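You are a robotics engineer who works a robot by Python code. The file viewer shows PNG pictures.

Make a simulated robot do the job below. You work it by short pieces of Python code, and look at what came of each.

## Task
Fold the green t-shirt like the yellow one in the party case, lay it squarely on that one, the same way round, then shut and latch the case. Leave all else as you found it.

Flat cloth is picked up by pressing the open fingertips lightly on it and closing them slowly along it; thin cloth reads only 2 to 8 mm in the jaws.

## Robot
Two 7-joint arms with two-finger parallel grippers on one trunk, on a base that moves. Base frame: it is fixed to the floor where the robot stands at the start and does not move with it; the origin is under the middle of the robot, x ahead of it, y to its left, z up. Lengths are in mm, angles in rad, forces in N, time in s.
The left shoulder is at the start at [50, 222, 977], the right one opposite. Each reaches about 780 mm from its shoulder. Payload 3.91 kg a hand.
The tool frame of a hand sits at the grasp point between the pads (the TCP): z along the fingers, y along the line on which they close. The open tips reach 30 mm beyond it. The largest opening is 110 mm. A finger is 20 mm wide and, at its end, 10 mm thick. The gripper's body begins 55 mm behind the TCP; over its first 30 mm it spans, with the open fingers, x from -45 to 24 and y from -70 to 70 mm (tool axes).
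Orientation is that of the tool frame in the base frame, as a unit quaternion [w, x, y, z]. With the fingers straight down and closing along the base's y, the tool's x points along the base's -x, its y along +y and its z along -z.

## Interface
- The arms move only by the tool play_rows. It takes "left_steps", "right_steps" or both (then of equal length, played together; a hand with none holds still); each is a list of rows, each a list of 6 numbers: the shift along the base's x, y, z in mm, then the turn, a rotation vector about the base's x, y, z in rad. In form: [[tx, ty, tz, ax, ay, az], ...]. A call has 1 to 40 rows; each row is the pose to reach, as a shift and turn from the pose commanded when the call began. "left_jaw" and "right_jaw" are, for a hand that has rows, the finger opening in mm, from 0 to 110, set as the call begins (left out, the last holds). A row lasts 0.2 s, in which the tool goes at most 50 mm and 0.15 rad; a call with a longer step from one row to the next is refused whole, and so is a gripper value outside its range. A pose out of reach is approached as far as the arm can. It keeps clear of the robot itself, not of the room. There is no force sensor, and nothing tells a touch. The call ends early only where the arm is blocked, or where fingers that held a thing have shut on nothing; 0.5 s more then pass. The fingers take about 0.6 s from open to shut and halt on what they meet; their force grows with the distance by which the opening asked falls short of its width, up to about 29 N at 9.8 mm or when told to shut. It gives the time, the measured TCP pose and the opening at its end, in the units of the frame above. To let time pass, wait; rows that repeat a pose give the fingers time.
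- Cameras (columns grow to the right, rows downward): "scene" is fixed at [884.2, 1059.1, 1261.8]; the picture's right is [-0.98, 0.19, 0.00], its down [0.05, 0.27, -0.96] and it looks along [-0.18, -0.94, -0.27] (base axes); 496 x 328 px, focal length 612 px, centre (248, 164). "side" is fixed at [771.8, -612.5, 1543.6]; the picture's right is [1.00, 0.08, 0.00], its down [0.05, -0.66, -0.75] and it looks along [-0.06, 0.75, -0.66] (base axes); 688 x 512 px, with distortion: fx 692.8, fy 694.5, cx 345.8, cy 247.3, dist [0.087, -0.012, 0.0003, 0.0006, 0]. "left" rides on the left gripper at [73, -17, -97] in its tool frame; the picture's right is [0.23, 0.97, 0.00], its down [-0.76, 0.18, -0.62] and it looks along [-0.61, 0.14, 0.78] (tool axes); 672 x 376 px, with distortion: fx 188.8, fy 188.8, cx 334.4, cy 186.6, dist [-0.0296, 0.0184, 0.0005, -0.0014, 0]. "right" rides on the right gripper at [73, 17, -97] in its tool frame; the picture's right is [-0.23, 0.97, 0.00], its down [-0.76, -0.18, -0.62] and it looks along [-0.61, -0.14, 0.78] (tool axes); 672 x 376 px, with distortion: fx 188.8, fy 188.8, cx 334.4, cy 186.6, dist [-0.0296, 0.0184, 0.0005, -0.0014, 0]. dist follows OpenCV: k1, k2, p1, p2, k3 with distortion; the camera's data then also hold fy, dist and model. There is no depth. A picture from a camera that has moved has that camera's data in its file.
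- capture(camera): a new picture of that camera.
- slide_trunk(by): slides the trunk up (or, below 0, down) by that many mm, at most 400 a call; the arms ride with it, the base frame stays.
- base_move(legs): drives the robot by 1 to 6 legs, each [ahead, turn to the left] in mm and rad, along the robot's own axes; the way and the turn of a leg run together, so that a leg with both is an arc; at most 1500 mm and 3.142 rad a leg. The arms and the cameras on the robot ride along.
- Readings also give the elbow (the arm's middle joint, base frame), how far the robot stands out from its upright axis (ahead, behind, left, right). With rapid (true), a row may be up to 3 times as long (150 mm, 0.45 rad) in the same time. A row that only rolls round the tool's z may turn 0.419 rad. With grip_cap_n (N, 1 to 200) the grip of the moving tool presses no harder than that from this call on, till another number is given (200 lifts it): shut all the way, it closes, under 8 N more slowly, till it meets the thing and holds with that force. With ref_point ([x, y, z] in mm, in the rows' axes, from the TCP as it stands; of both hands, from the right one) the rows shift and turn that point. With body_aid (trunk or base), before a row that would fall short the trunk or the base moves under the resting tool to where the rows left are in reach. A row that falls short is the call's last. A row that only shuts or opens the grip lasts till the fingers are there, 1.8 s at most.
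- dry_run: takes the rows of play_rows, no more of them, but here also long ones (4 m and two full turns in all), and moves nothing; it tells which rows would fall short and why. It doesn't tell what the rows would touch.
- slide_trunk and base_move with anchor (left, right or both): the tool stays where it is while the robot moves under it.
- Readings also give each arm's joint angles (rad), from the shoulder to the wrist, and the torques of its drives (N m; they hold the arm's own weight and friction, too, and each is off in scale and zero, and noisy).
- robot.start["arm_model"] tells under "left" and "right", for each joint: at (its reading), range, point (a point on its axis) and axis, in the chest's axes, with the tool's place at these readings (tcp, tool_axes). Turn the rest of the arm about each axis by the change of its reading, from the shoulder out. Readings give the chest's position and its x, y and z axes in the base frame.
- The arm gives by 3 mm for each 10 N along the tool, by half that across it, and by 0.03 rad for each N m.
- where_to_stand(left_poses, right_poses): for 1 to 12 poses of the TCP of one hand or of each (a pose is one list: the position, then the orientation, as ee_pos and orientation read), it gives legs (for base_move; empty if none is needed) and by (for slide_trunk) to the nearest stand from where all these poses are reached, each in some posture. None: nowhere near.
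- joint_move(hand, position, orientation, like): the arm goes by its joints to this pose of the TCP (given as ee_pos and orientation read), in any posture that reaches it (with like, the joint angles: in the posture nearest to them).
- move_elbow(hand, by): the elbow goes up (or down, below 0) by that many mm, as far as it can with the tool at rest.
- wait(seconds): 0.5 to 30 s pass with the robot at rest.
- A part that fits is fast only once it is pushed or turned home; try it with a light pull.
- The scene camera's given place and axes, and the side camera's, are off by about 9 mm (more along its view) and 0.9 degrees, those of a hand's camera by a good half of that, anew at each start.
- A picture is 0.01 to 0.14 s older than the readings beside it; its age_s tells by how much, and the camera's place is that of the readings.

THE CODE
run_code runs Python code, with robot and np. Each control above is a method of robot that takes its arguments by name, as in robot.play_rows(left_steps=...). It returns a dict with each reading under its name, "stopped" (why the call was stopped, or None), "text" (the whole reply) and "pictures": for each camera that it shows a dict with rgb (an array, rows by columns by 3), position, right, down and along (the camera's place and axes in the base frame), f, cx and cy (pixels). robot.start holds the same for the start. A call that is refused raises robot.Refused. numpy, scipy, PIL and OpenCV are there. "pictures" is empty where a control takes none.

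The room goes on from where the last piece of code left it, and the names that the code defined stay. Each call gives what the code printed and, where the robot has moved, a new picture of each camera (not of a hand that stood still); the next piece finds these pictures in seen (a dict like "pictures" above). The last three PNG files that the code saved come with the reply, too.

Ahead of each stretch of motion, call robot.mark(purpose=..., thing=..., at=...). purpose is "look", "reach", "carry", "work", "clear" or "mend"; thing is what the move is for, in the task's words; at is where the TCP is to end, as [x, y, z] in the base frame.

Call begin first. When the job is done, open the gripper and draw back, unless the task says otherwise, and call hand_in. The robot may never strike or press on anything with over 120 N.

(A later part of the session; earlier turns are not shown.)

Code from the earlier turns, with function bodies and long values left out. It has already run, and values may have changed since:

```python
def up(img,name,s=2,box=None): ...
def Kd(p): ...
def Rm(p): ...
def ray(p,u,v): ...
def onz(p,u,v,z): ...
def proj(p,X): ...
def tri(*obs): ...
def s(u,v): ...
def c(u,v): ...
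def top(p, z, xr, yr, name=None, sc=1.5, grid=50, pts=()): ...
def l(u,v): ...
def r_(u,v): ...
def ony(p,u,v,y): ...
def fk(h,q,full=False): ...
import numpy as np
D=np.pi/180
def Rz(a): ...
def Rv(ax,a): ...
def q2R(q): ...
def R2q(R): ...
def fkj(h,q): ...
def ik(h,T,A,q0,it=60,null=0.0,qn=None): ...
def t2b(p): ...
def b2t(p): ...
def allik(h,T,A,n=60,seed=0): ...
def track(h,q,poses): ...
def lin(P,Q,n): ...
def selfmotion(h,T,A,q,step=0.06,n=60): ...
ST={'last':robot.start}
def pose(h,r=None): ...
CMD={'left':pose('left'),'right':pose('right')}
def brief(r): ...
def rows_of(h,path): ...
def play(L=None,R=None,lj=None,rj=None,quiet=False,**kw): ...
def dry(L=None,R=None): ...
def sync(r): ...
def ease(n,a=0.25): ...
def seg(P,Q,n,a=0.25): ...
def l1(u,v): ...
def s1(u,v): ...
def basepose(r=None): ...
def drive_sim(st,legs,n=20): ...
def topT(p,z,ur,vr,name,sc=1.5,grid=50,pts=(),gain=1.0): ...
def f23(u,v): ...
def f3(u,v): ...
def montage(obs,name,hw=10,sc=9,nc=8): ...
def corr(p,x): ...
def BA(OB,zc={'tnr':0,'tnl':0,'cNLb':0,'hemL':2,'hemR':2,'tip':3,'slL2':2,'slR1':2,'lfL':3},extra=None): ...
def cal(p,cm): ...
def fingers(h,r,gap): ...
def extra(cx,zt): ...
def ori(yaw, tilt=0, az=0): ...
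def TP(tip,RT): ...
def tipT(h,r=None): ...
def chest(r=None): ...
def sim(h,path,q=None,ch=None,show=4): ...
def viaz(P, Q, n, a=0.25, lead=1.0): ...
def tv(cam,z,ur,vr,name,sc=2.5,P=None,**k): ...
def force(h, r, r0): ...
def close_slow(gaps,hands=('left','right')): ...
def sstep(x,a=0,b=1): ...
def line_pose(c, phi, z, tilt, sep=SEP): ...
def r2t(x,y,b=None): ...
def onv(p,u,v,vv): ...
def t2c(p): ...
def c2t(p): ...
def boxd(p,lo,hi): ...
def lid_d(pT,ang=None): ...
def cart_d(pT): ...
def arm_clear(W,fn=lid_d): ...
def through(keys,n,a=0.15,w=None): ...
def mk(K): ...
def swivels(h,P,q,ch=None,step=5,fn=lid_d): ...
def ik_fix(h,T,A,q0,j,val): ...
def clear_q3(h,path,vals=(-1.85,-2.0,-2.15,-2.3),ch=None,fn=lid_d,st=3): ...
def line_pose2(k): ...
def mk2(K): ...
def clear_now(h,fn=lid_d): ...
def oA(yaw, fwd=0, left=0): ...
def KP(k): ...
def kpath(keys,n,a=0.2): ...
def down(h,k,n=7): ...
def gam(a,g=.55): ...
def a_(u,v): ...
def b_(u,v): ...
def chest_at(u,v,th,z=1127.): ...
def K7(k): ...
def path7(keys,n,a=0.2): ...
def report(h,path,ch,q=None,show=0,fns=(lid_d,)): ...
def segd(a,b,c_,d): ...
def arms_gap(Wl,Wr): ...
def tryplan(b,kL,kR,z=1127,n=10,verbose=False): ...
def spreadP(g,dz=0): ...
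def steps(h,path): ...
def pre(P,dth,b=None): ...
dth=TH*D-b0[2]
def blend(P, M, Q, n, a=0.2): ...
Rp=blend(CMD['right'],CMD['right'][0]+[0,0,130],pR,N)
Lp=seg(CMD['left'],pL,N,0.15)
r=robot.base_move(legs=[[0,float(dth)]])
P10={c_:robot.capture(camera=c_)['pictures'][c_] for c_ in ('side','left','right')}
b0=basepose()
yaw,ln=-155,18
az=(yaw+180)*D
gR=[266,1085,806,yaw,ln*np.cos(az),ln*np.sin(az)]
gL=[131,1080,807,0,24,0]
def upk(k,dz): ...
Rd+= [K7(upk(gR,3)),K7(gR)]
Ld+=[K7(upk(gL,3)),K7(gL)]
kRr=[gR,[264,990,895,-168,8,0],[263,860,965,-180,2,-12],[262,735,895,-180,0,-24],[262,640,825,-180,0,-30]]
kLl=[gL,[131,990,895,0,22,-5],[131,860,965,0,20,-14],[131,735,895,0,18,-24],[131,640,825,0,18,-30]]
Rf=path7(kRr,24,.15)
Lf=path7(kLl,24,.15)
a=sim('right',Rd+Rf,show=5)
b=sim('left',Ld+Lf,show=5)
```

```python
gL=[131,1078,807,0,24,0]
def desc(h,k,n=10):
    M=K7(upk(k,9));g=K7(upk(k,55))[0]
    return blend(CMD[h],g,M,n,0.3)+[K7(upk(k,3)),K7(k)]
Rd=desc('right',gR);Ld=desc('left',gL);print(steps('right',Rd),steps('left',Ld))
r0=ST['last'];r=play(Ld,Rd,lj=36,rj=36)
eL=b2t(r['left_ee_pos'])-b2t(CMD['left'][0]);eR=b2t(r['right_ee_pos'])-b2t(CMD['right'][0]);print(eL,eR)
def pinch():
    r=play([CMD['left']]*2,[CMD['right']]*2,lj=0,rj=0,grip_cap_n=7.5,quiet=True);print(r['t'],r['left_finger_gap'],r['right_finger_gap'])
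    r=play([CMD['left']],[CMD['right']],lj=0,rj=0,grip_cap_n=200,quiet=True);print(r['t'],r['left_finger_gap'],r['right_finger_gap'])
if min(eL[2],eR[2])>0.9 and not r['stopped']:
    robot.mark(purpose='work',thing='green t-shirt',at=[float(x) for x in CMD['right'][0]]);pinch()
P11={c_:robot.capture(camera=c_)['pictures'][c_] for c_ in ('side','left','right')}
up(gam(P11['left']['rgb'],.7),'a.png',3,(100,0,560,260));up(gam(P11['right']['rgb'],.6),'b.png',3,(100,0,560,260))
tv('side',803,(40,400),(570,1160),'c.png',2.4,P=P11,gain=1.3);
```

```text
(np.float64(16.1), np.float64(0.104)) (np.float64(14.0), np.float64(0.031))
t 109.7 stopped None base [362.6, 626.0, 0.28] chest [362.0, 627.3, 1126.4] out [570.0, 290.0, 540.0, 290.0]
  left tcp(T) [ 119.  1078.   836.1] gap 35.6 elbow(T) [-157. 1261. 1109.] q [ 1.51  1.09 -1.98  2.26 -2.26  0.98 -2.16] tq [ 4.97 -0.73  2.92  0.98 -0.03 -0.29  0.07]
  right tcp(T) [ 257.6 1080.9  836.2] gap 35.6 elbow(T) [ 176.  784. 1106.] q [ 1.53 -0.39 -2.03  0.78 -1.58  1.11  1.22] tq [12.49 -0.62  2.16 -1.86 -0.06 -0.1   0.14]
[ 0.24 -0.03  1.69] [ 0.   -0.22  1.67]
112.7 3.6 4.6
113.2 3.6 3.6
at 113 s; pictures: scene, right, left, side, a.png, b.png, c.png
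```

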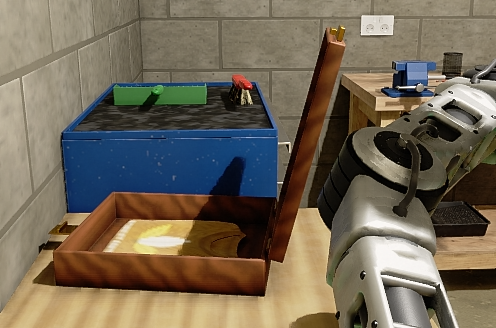

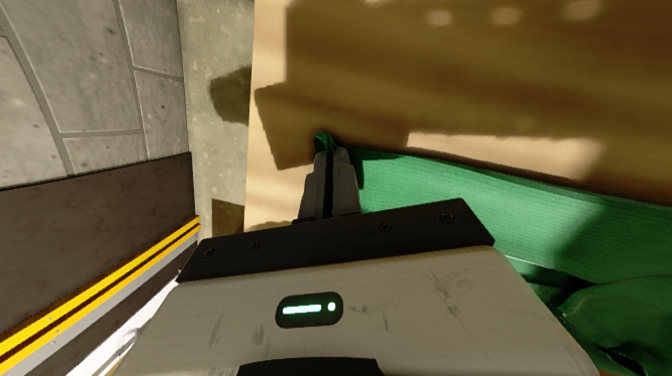

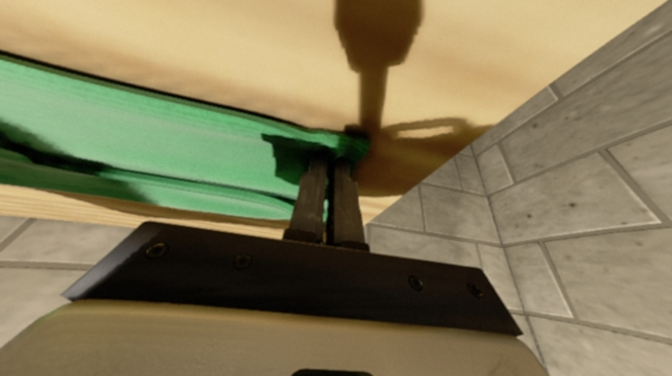

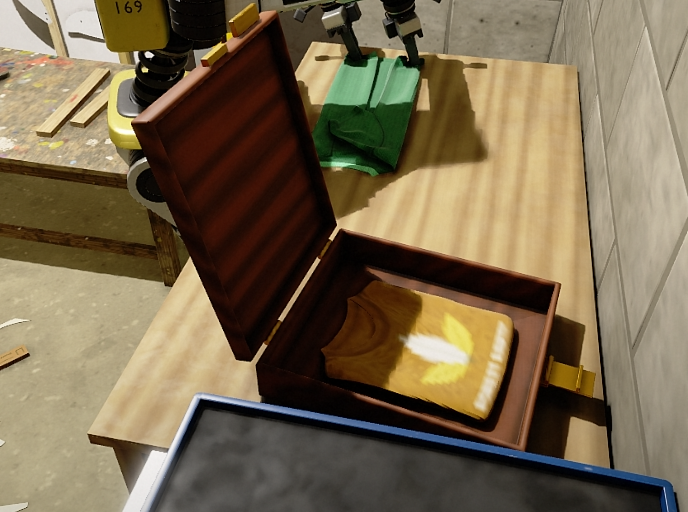

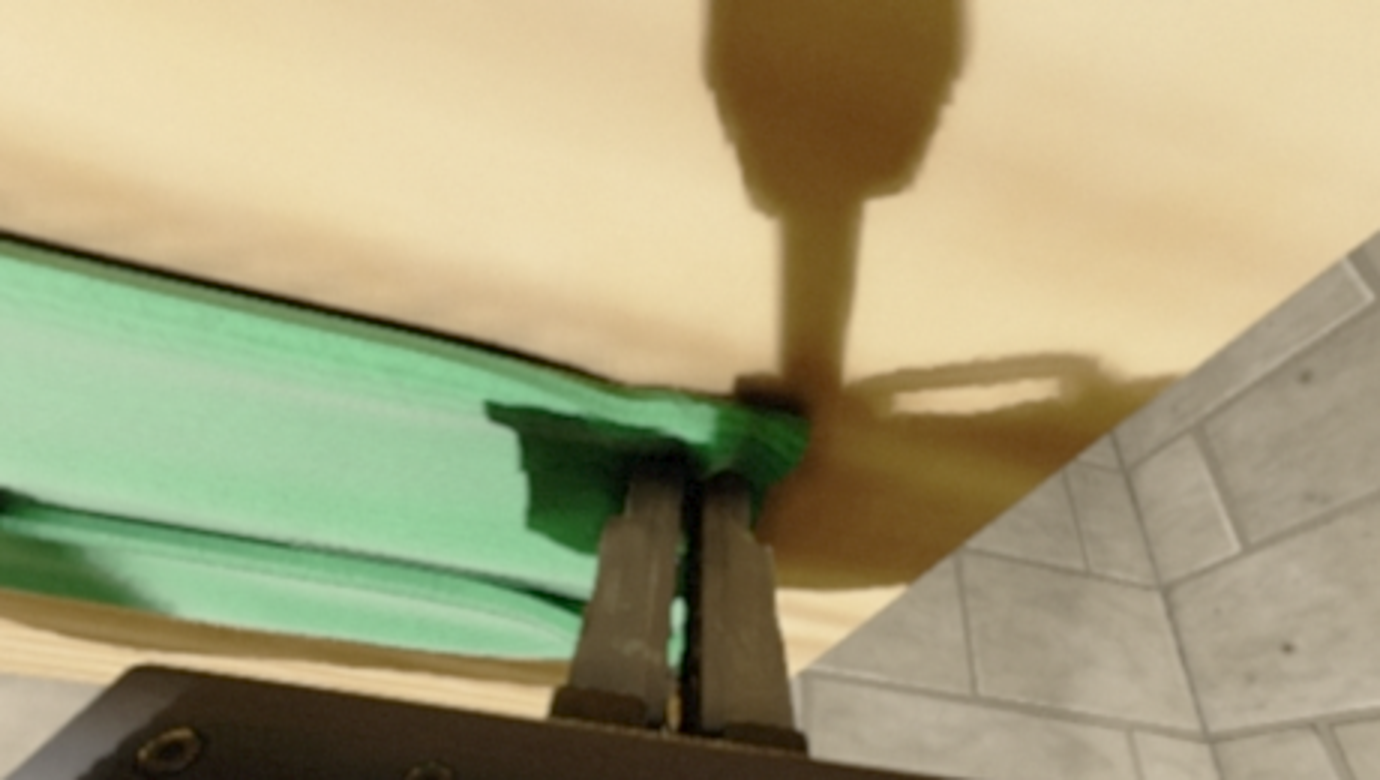

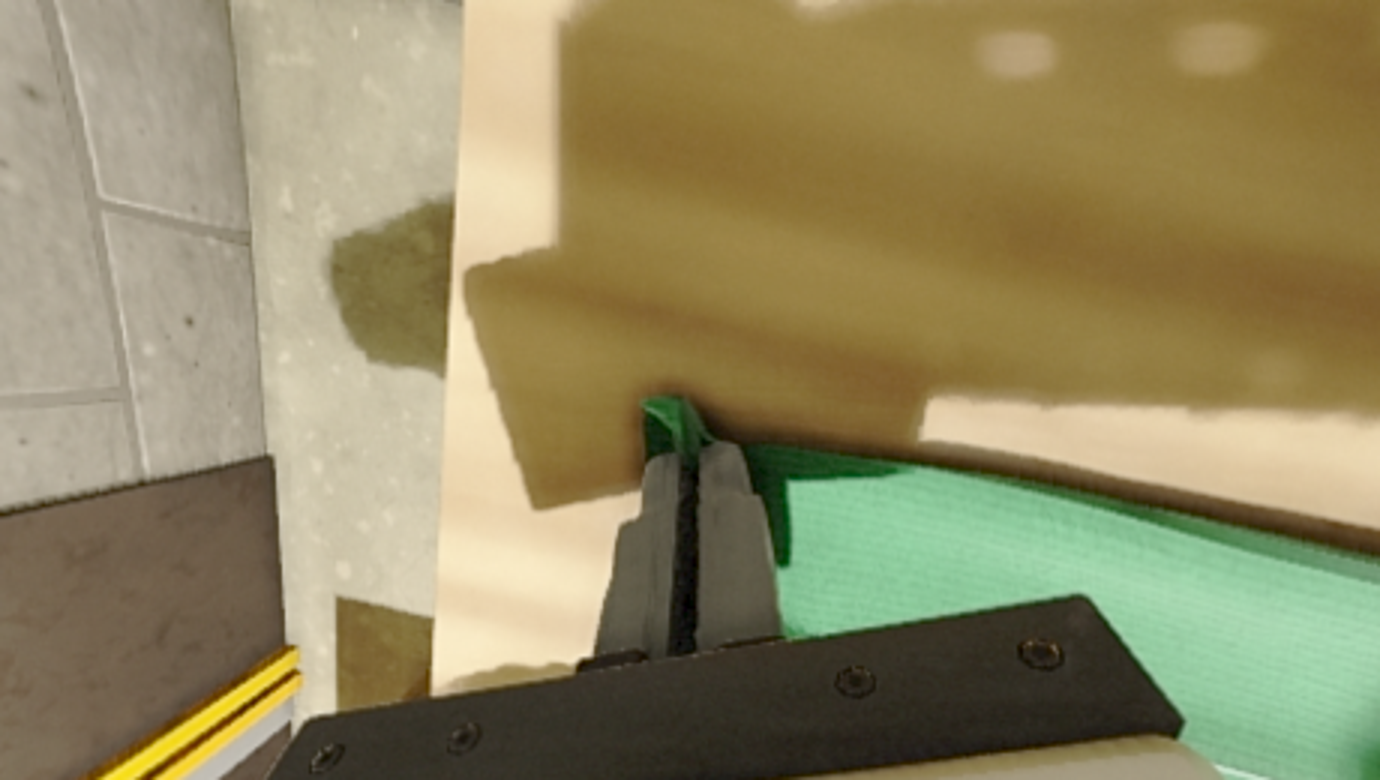

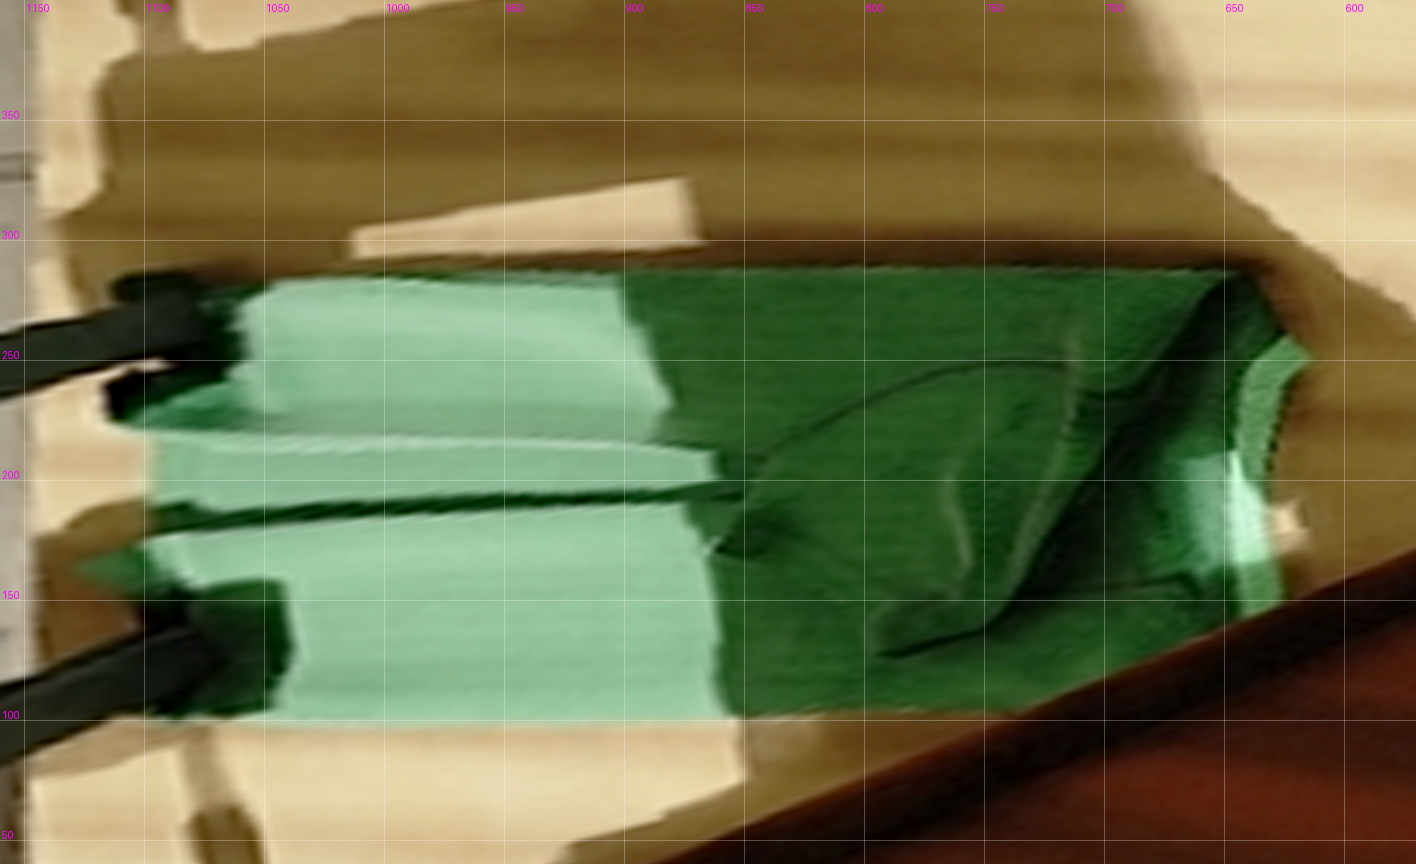

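```python
kRr=[upk(gR,1.5),[265,1062,840,-159,14,6],[264,1020,880,-166,10,3]]
kLl=[upk(gL,1.5),[131,1055,841,0,23,-1],[131,1015,881,0,22,-3]]
r=play(path7(kLl,7,.3),path7(kRr,7,.3))
P12={c_:robot.capture(camera=c_)['pictures'][c_] for c_ in ('side','left','right')}
up(gam(P12['left']['rgb'],.7),'a.png',3,(100,0,560,260));up(gam(P12['right']['rgb'],.6),'b.png',3,(100,0,560,260))
up(gam(P12['side']['rgb'],.7),'c.png',6,(290,0,490,190))
```

```text
t 115.1 stopped None base [362.6, 626.0, 0.28] chest [362.4, 627.7, 1126.1] out [560.0, 290.0, 520.0, 290.0]
  left tcp(T) [ 119.6 1016.3  908.9] gap 3.6 elbow(T) [-119. 1254. 1140.] q [ 1.68  0.97 -1.87  2.38 -2.    1.15 -2.04] tq [ 6.31 -0.71  3.96  0.5  -0.22 -0.21  0.  ]
  right tcp(T) [ 258.1 1018.2  909.6] gap 3.6 elbow(T) [ 223.  729. 1166.] q [ 1.73 -0.14 -1.92  1.15 -1.45  1.27  1.44] tq [15.81  1.75  4.38 -1.9  -0.29 -0.19  0.14]
at 115 s; pictures: scene, right, left, side, a.png, b.png, c.png
```

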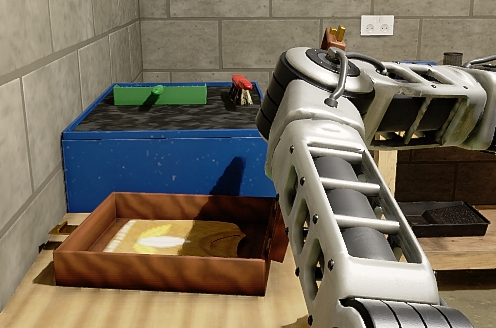

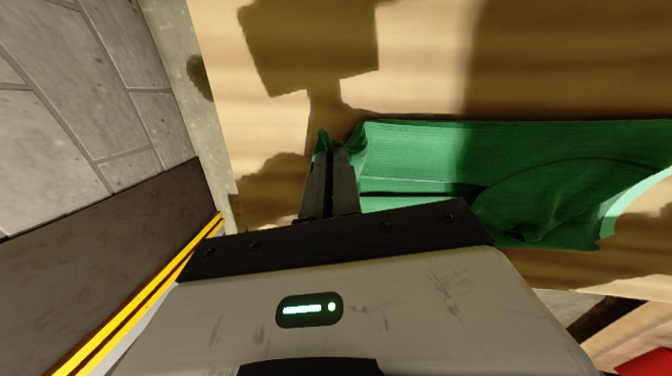

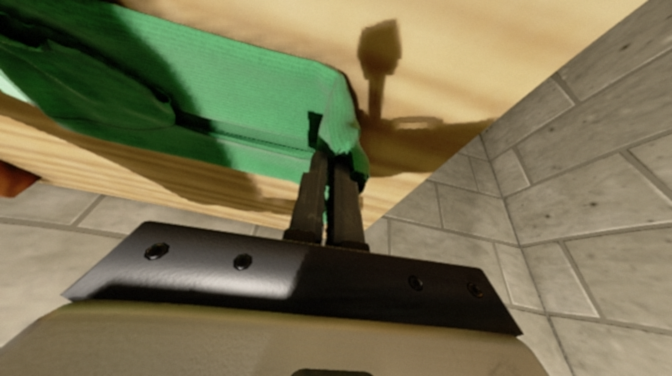

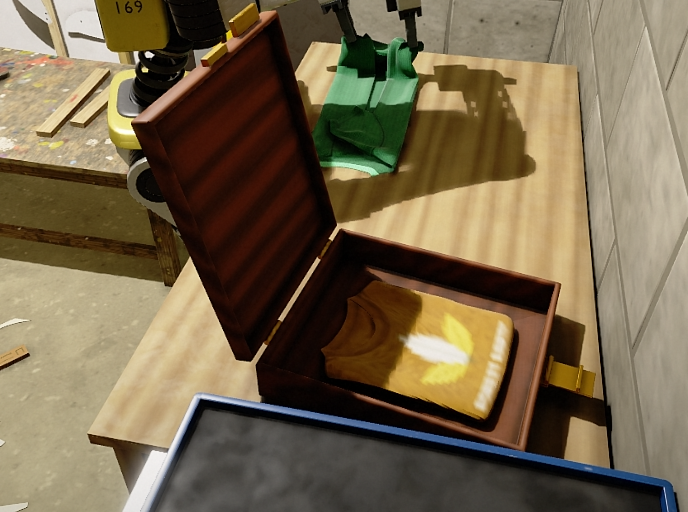

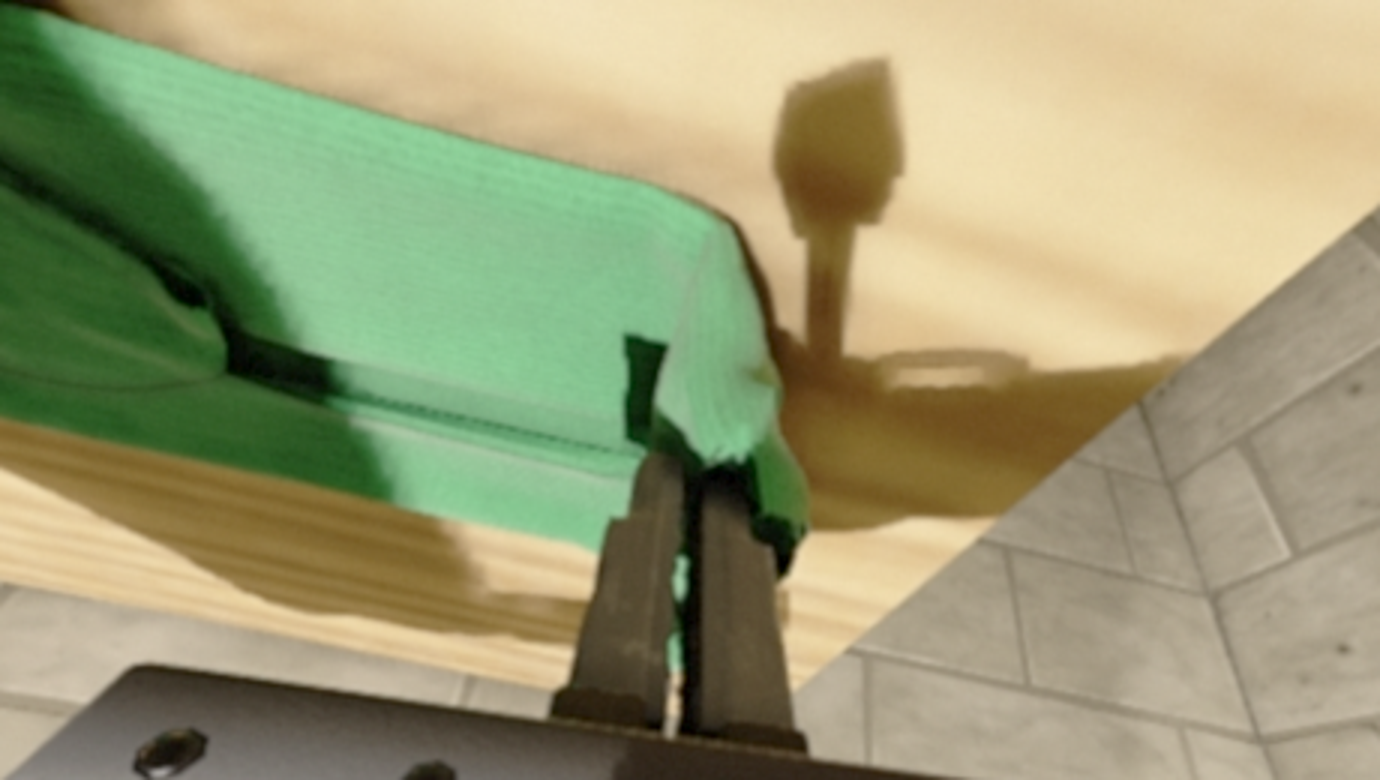

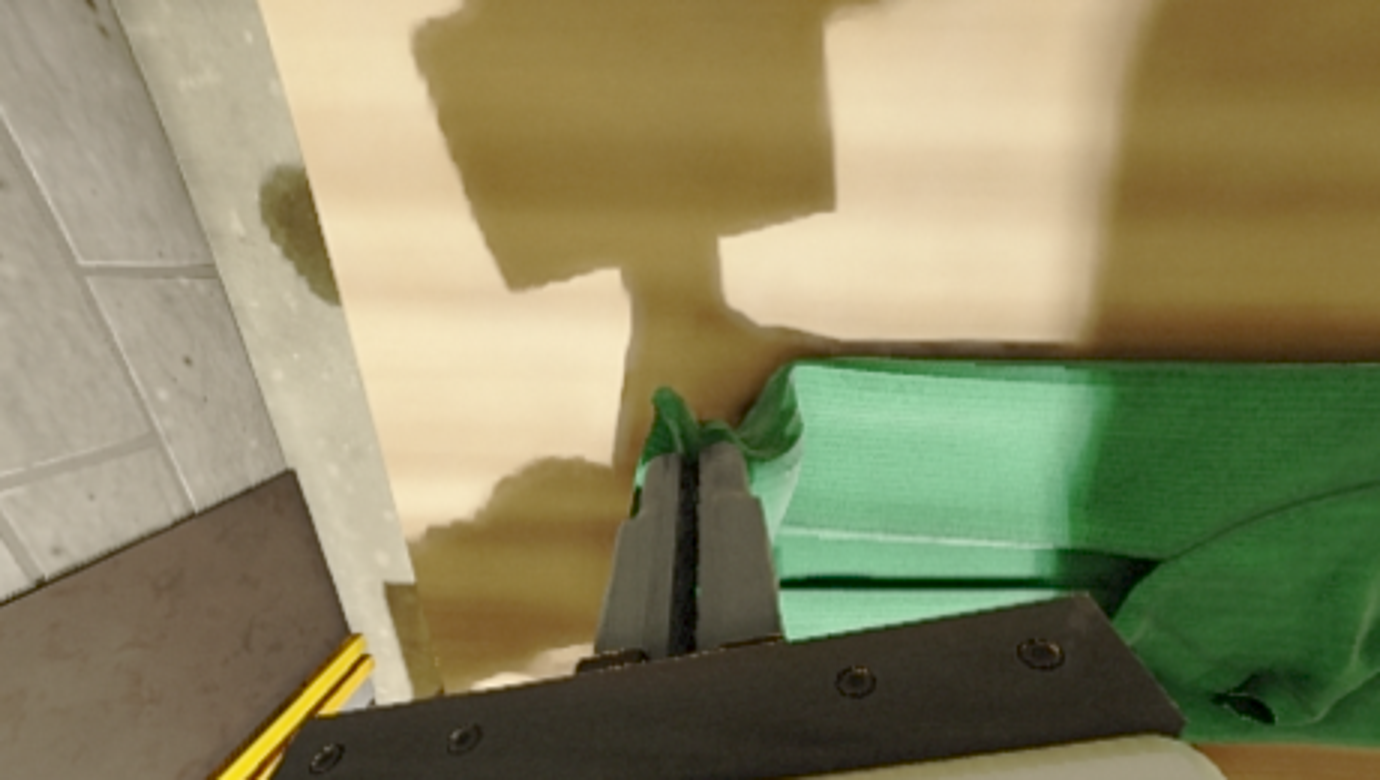

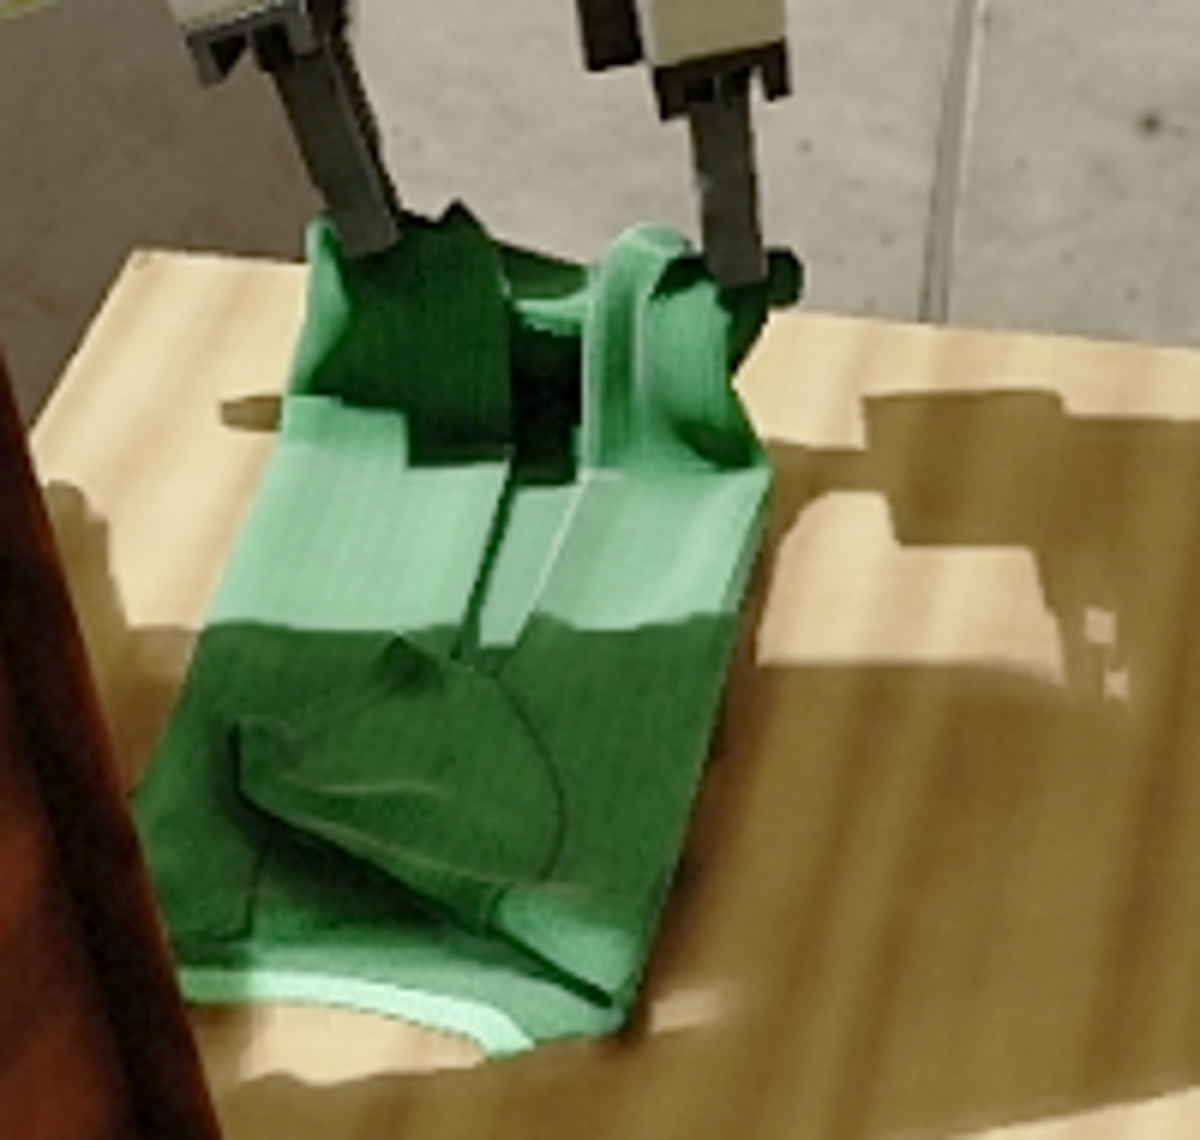

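```python
kRr=[[264,1020,880,-166,10,3],[264,945,948,-174,5,-3],[265,862,985,-180,2,-12],[266,755,908,-180,0,-22],[267,652,830,-180,0,-26]]
kLl=[[131,1015,881,0,22,-3],[130,942,949,0,21,-8],[129,860,986,0,20,-14],[129,753,909,0,18,-22],[130,650,831,0,18,-26]]
Rf=path7(kRr,22,.15);Lf=path7(kLl,22,.15);print(steps('right',Rf),steps('left',Lf));dry(Lf,Rf);clear_q3('right',Rf,st=3)
robot.mark(purpose='work',thing='green t-shirt',at=[float(x) for x in Rf[-1][0]])
r=play(Lf[:11],Rf[:11],quiet=True)
pa=robot.capture(camera='side')['pictures']['side'];up(gam(pa['rgb'],.7),'a.png',5,(290,0,490,190))
print(r['left_finger_gap'],r['right_finger_gap'],clear_now('right'))
```

```text
(np.float64(26.7), np.float64(0.056)) (np.float64(26.2), np.float64(0.029))
dry: every row is in reach
  q3 -1.85 [158, 152, 140, 126, 111, 91, 61, 44] end elbow [ 267.  471. 1109.] [ 1.52  0.77 -1.85  1.97 -1.7   1.75  1.64]
  q3 -2.0 [159, 153, 142, 128, 113, 95, 68, 51] end elbow [ 270.  480. 1134.] [ 1.64  0.73 -2.    1.97 -1.64  1.65  1.65]
  q3 -2.15 [159, 155, 146, 133, 119, 101, 76, 60] end elbow [ 271.  492. 1161.] [ 1.76  0.68 -2.15  1.97 -1.57  1.54  1.65]
  q3 -2.3 [161, 158, 151, 141, 127, 109, 85, 71] end elbow [ 269.  509. 1189.] [ 1.88  0.61 -2.3   1.97 -1.5   1.43  1.65]
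3.6 3.6 121
at 118 s; pictures: scene, right, left, side, a.png
```

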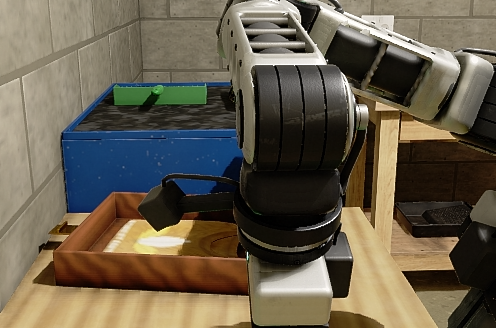

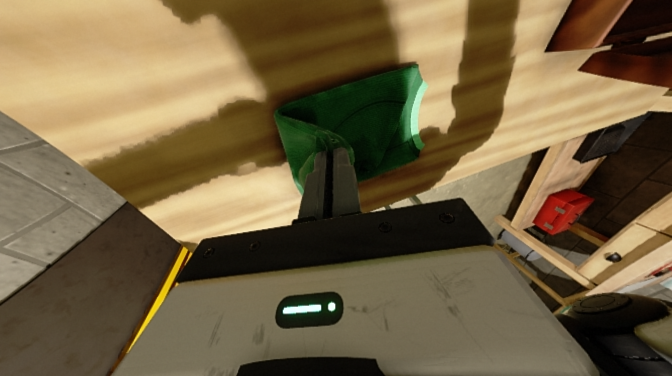

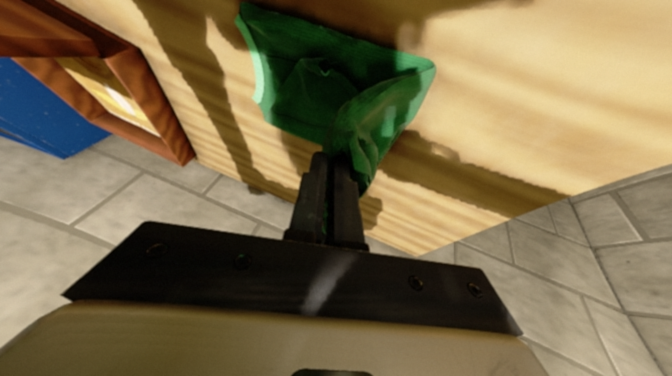

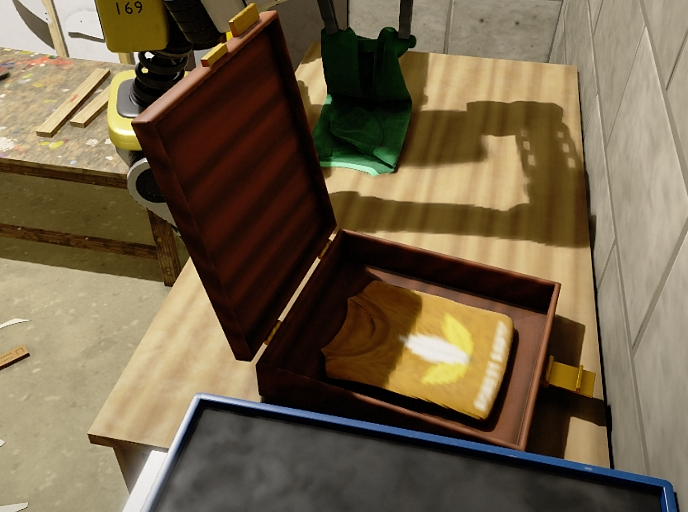

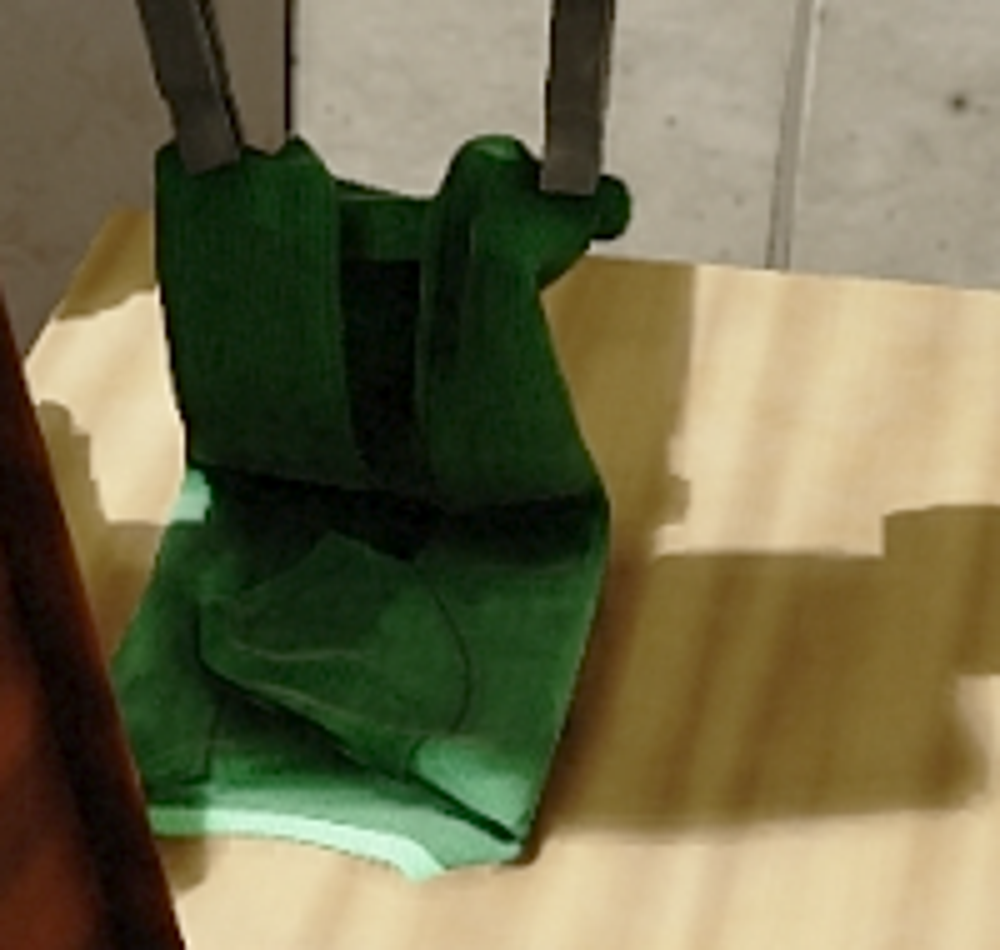

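```python
r=play(Lf[11:],Rf[11:]);print(clear_now('right'),tipT('left'),tipT('right'))
P13={c_:robot.capture(camera=c_)['pictures'][c_] for c_ in ('side','left','right')}
up(gam(P13['side']['rgb'],.6),'a.png',7,(290,40,460,190))
tv('left',815,(40,360),(560,960),'b.png',2.6,P=P13,gain=1.6)
tv('right',815,(40,360),(560,960),'c.png',2.6,P=P13,gain=1.8);
```

```text
t 120.9 stopped None base [362.6, 626.0, 0.28] chest [362.4, 627.7, 1124.6] out [460.0, 290.0, 290.0, 460.0]
  left tcp(T) [121.1 662.9 856.4] gap 3.6 elbow(T) [  92. 1027. 1075.] q [ 1.42 -0.13 -1.85  1.97 -2.26  1.02 -1.24] tq [ 6.52 -1.01  4.68  1.68 -0.24 -0.32  0.04]
  right tcp(T) [267.2 664.9 856.7] gap 3.6 elbow(T) [ 271.  499. 1173.] q [ 1.82  0.65 -2.22  1.97 -1.53  1.5   1.65] tq [11.89 -1.14  3.83 -1.6  -0.05  0.41  0.16]
65 [129.93 649.9  830.86] [267.06 651.71 829.76]
at 123 s; pictures: scene, right, left, side, a.png, b.png, c.png
```

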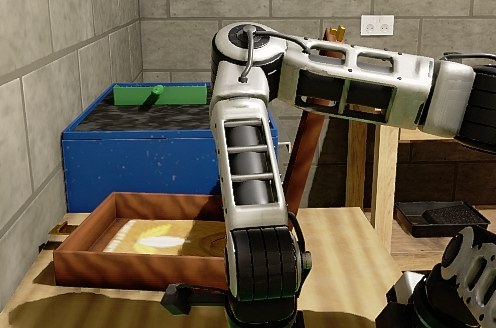

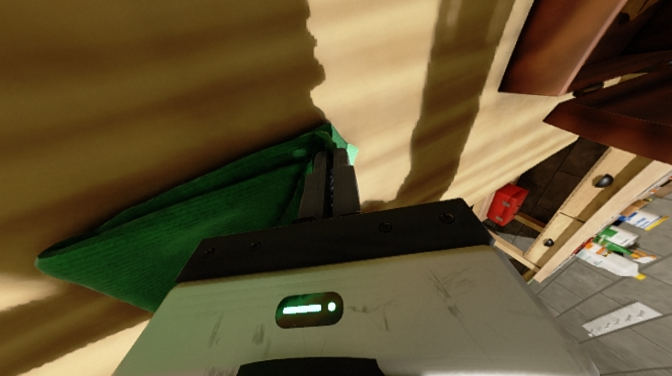

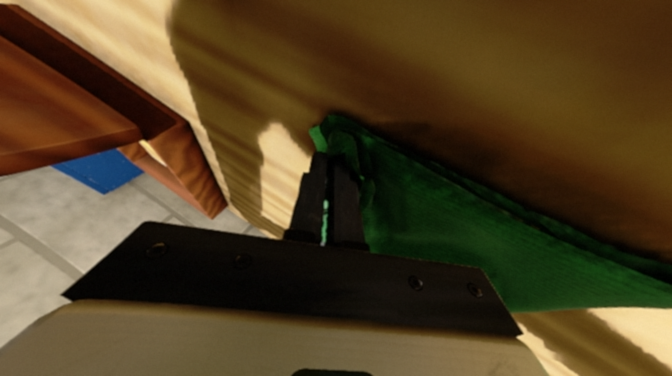

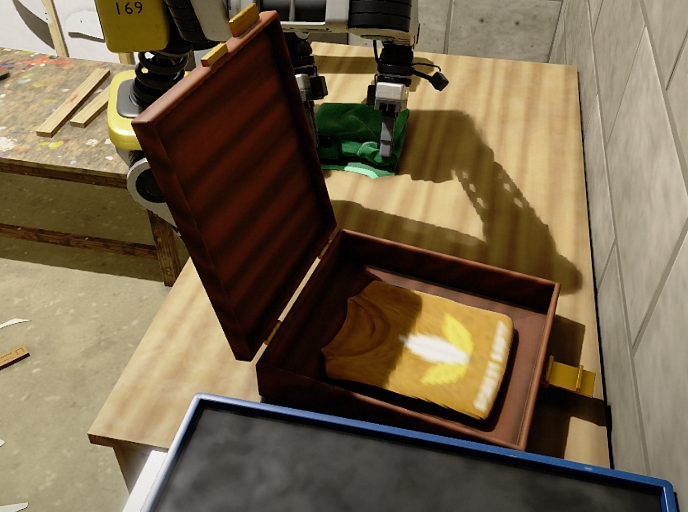

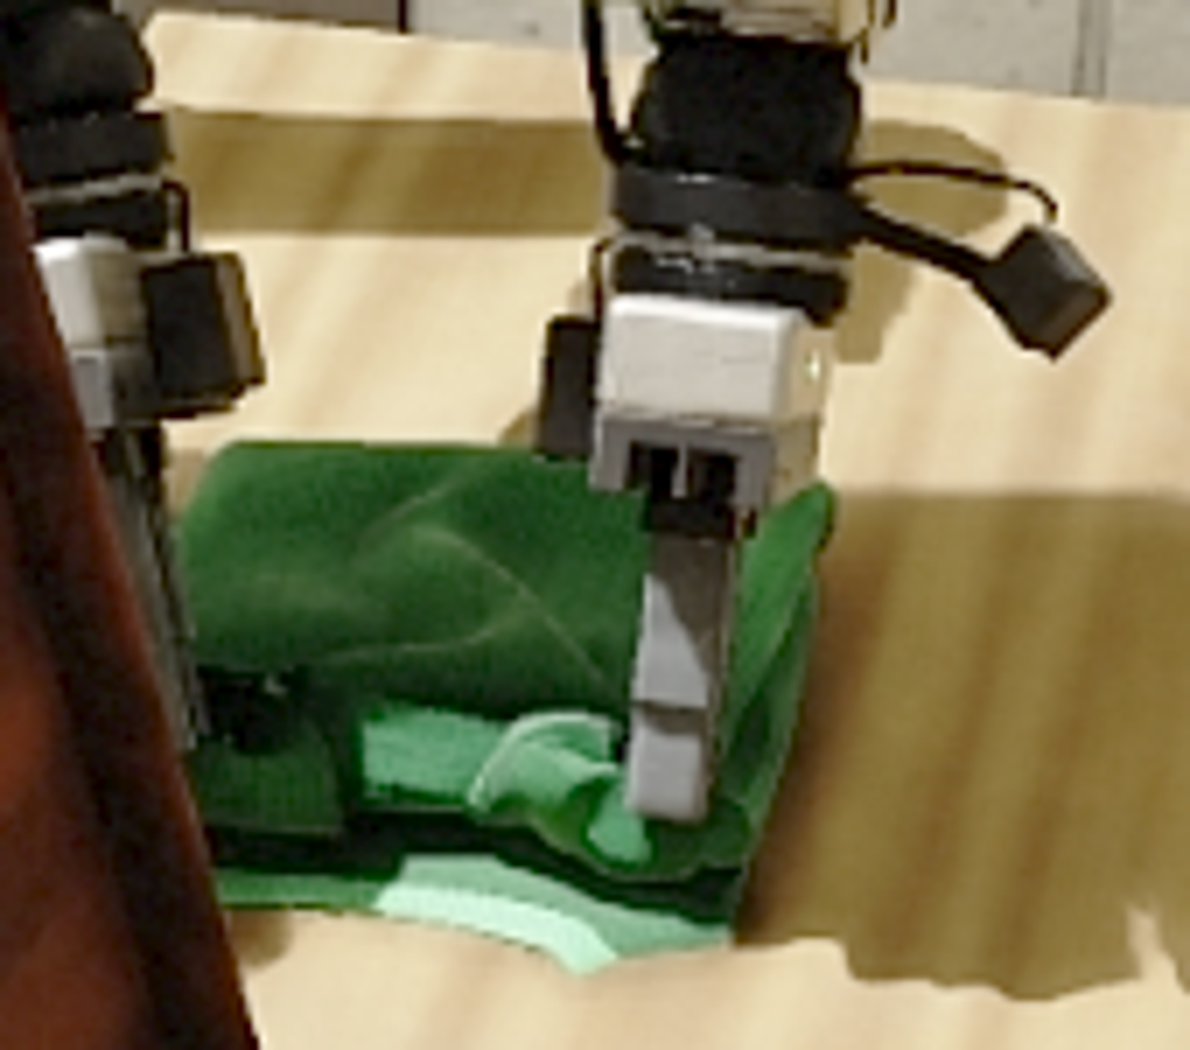

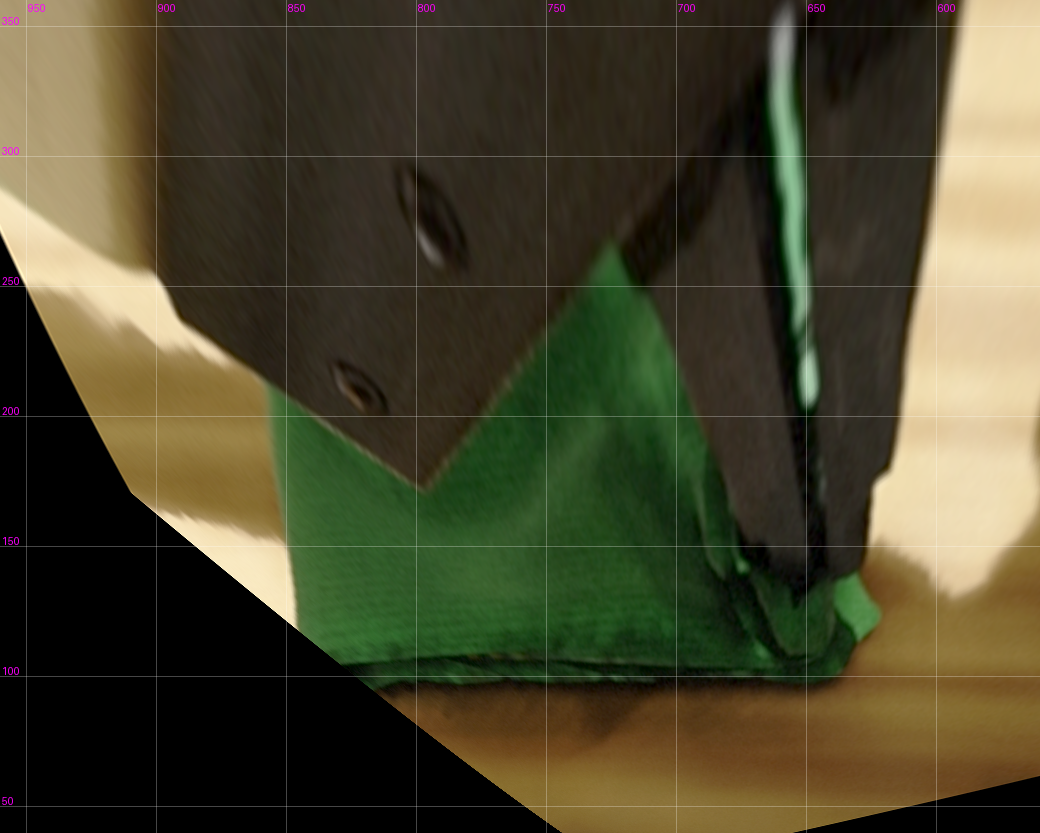

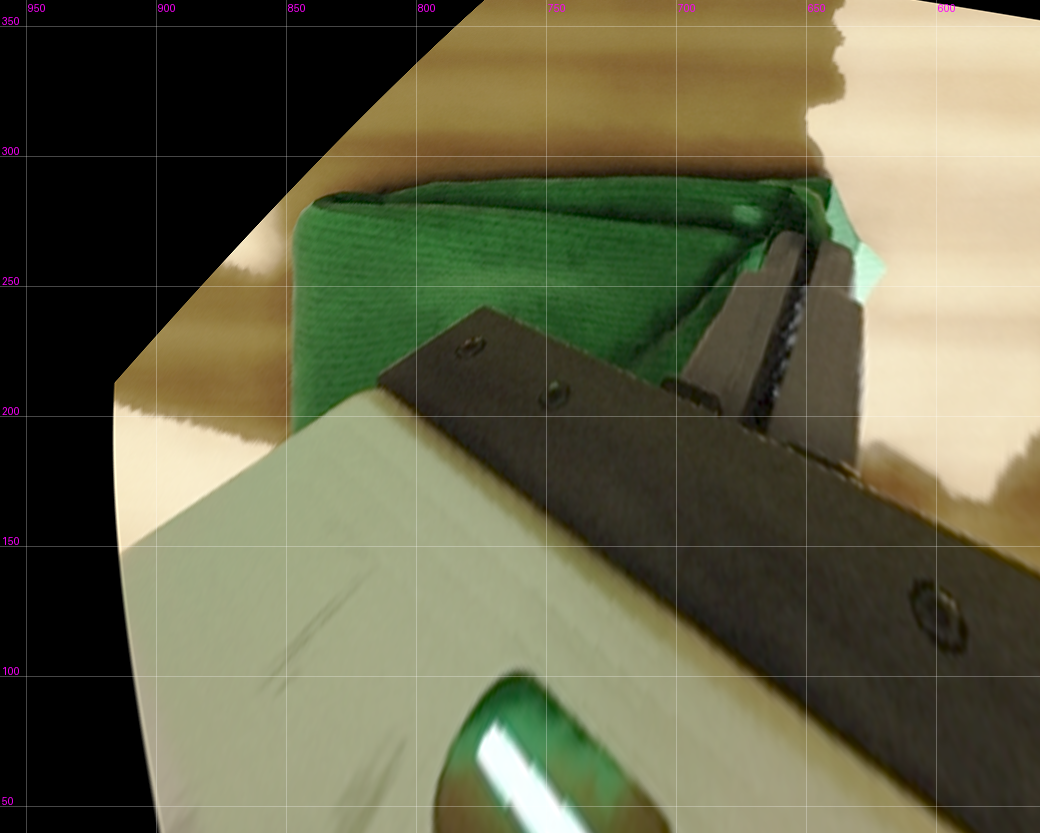

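```python
kRr=[[267,652,830,-180,0,-26],[267,650,860,-180,0,-26],[268,690,900,-180,0,-22],[275,740,915,-180,0,-16]]
kLl=[[130,650,831,0,18,-26],[124,650,861,0,18,-26],[122,690,900,0,18,-22],[122,740,915,0,18,-16]]
Rp=path7(kRr,9,.3);Lp=path7(kLl,9,.3);print(steps('right',Rp),steps('left',Lp))
robot.mark(purpose='clear',thing='green t-shirt',at=[float(x) for x in Rp[-1][0]])
r=play([CMD['left']]*2,[CMD['right']]*2,lj=26,rj=26,quiet=True)
r=play(Lp,Rp)
P14={c_:robot.capture(camera=c_)['pictures'][c_] for c_ in ('side','left','right')}
up(gam(P14['side']['rgb'],.6),'a.png',9,(295,80,425,190))
tv('left',818,(40,360),(560,960),'b.png',2.6,P=P14,gain=1.7)
tv('right',818,(40,360),(560,960),'c.png',2.6,P=P14,gain=1.8);
```

```text
(np.float64(24.0), np.float64(0.04)) (np.float64(24.1), np.float64(0.04))
t 126.3 stopped None base [362.6, 626.0, 0.28] chest [362.4, 627.4, 1124.3] out [490.0, 290.0, 290.0, 430.0]
  left tcp(T) [112.9 748.2 942.4] gap 25.4 elbow(T) [  77. 1085. 1152.] q [ 1.67  0.07 -1.67  2.21 -1.91  1.22 -1.34] tq [ 7.4  -0.26  4.29 -0.48 -0.26 -0.05  0.04]
  right tcp(T) [275.3 748.  943.9] gap 25.4 elbow(T) [ 265.  525. 1212.] q [ 1.95  0.56 -2.03  1.87 -1.32  1.53  1.6 ] tq [12.78 -1.07  4.87 -1.75 -0.1   0.26  0.07]
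at 126 s; pictures: scene, right, left, side, a.png, b.png, c.png
```

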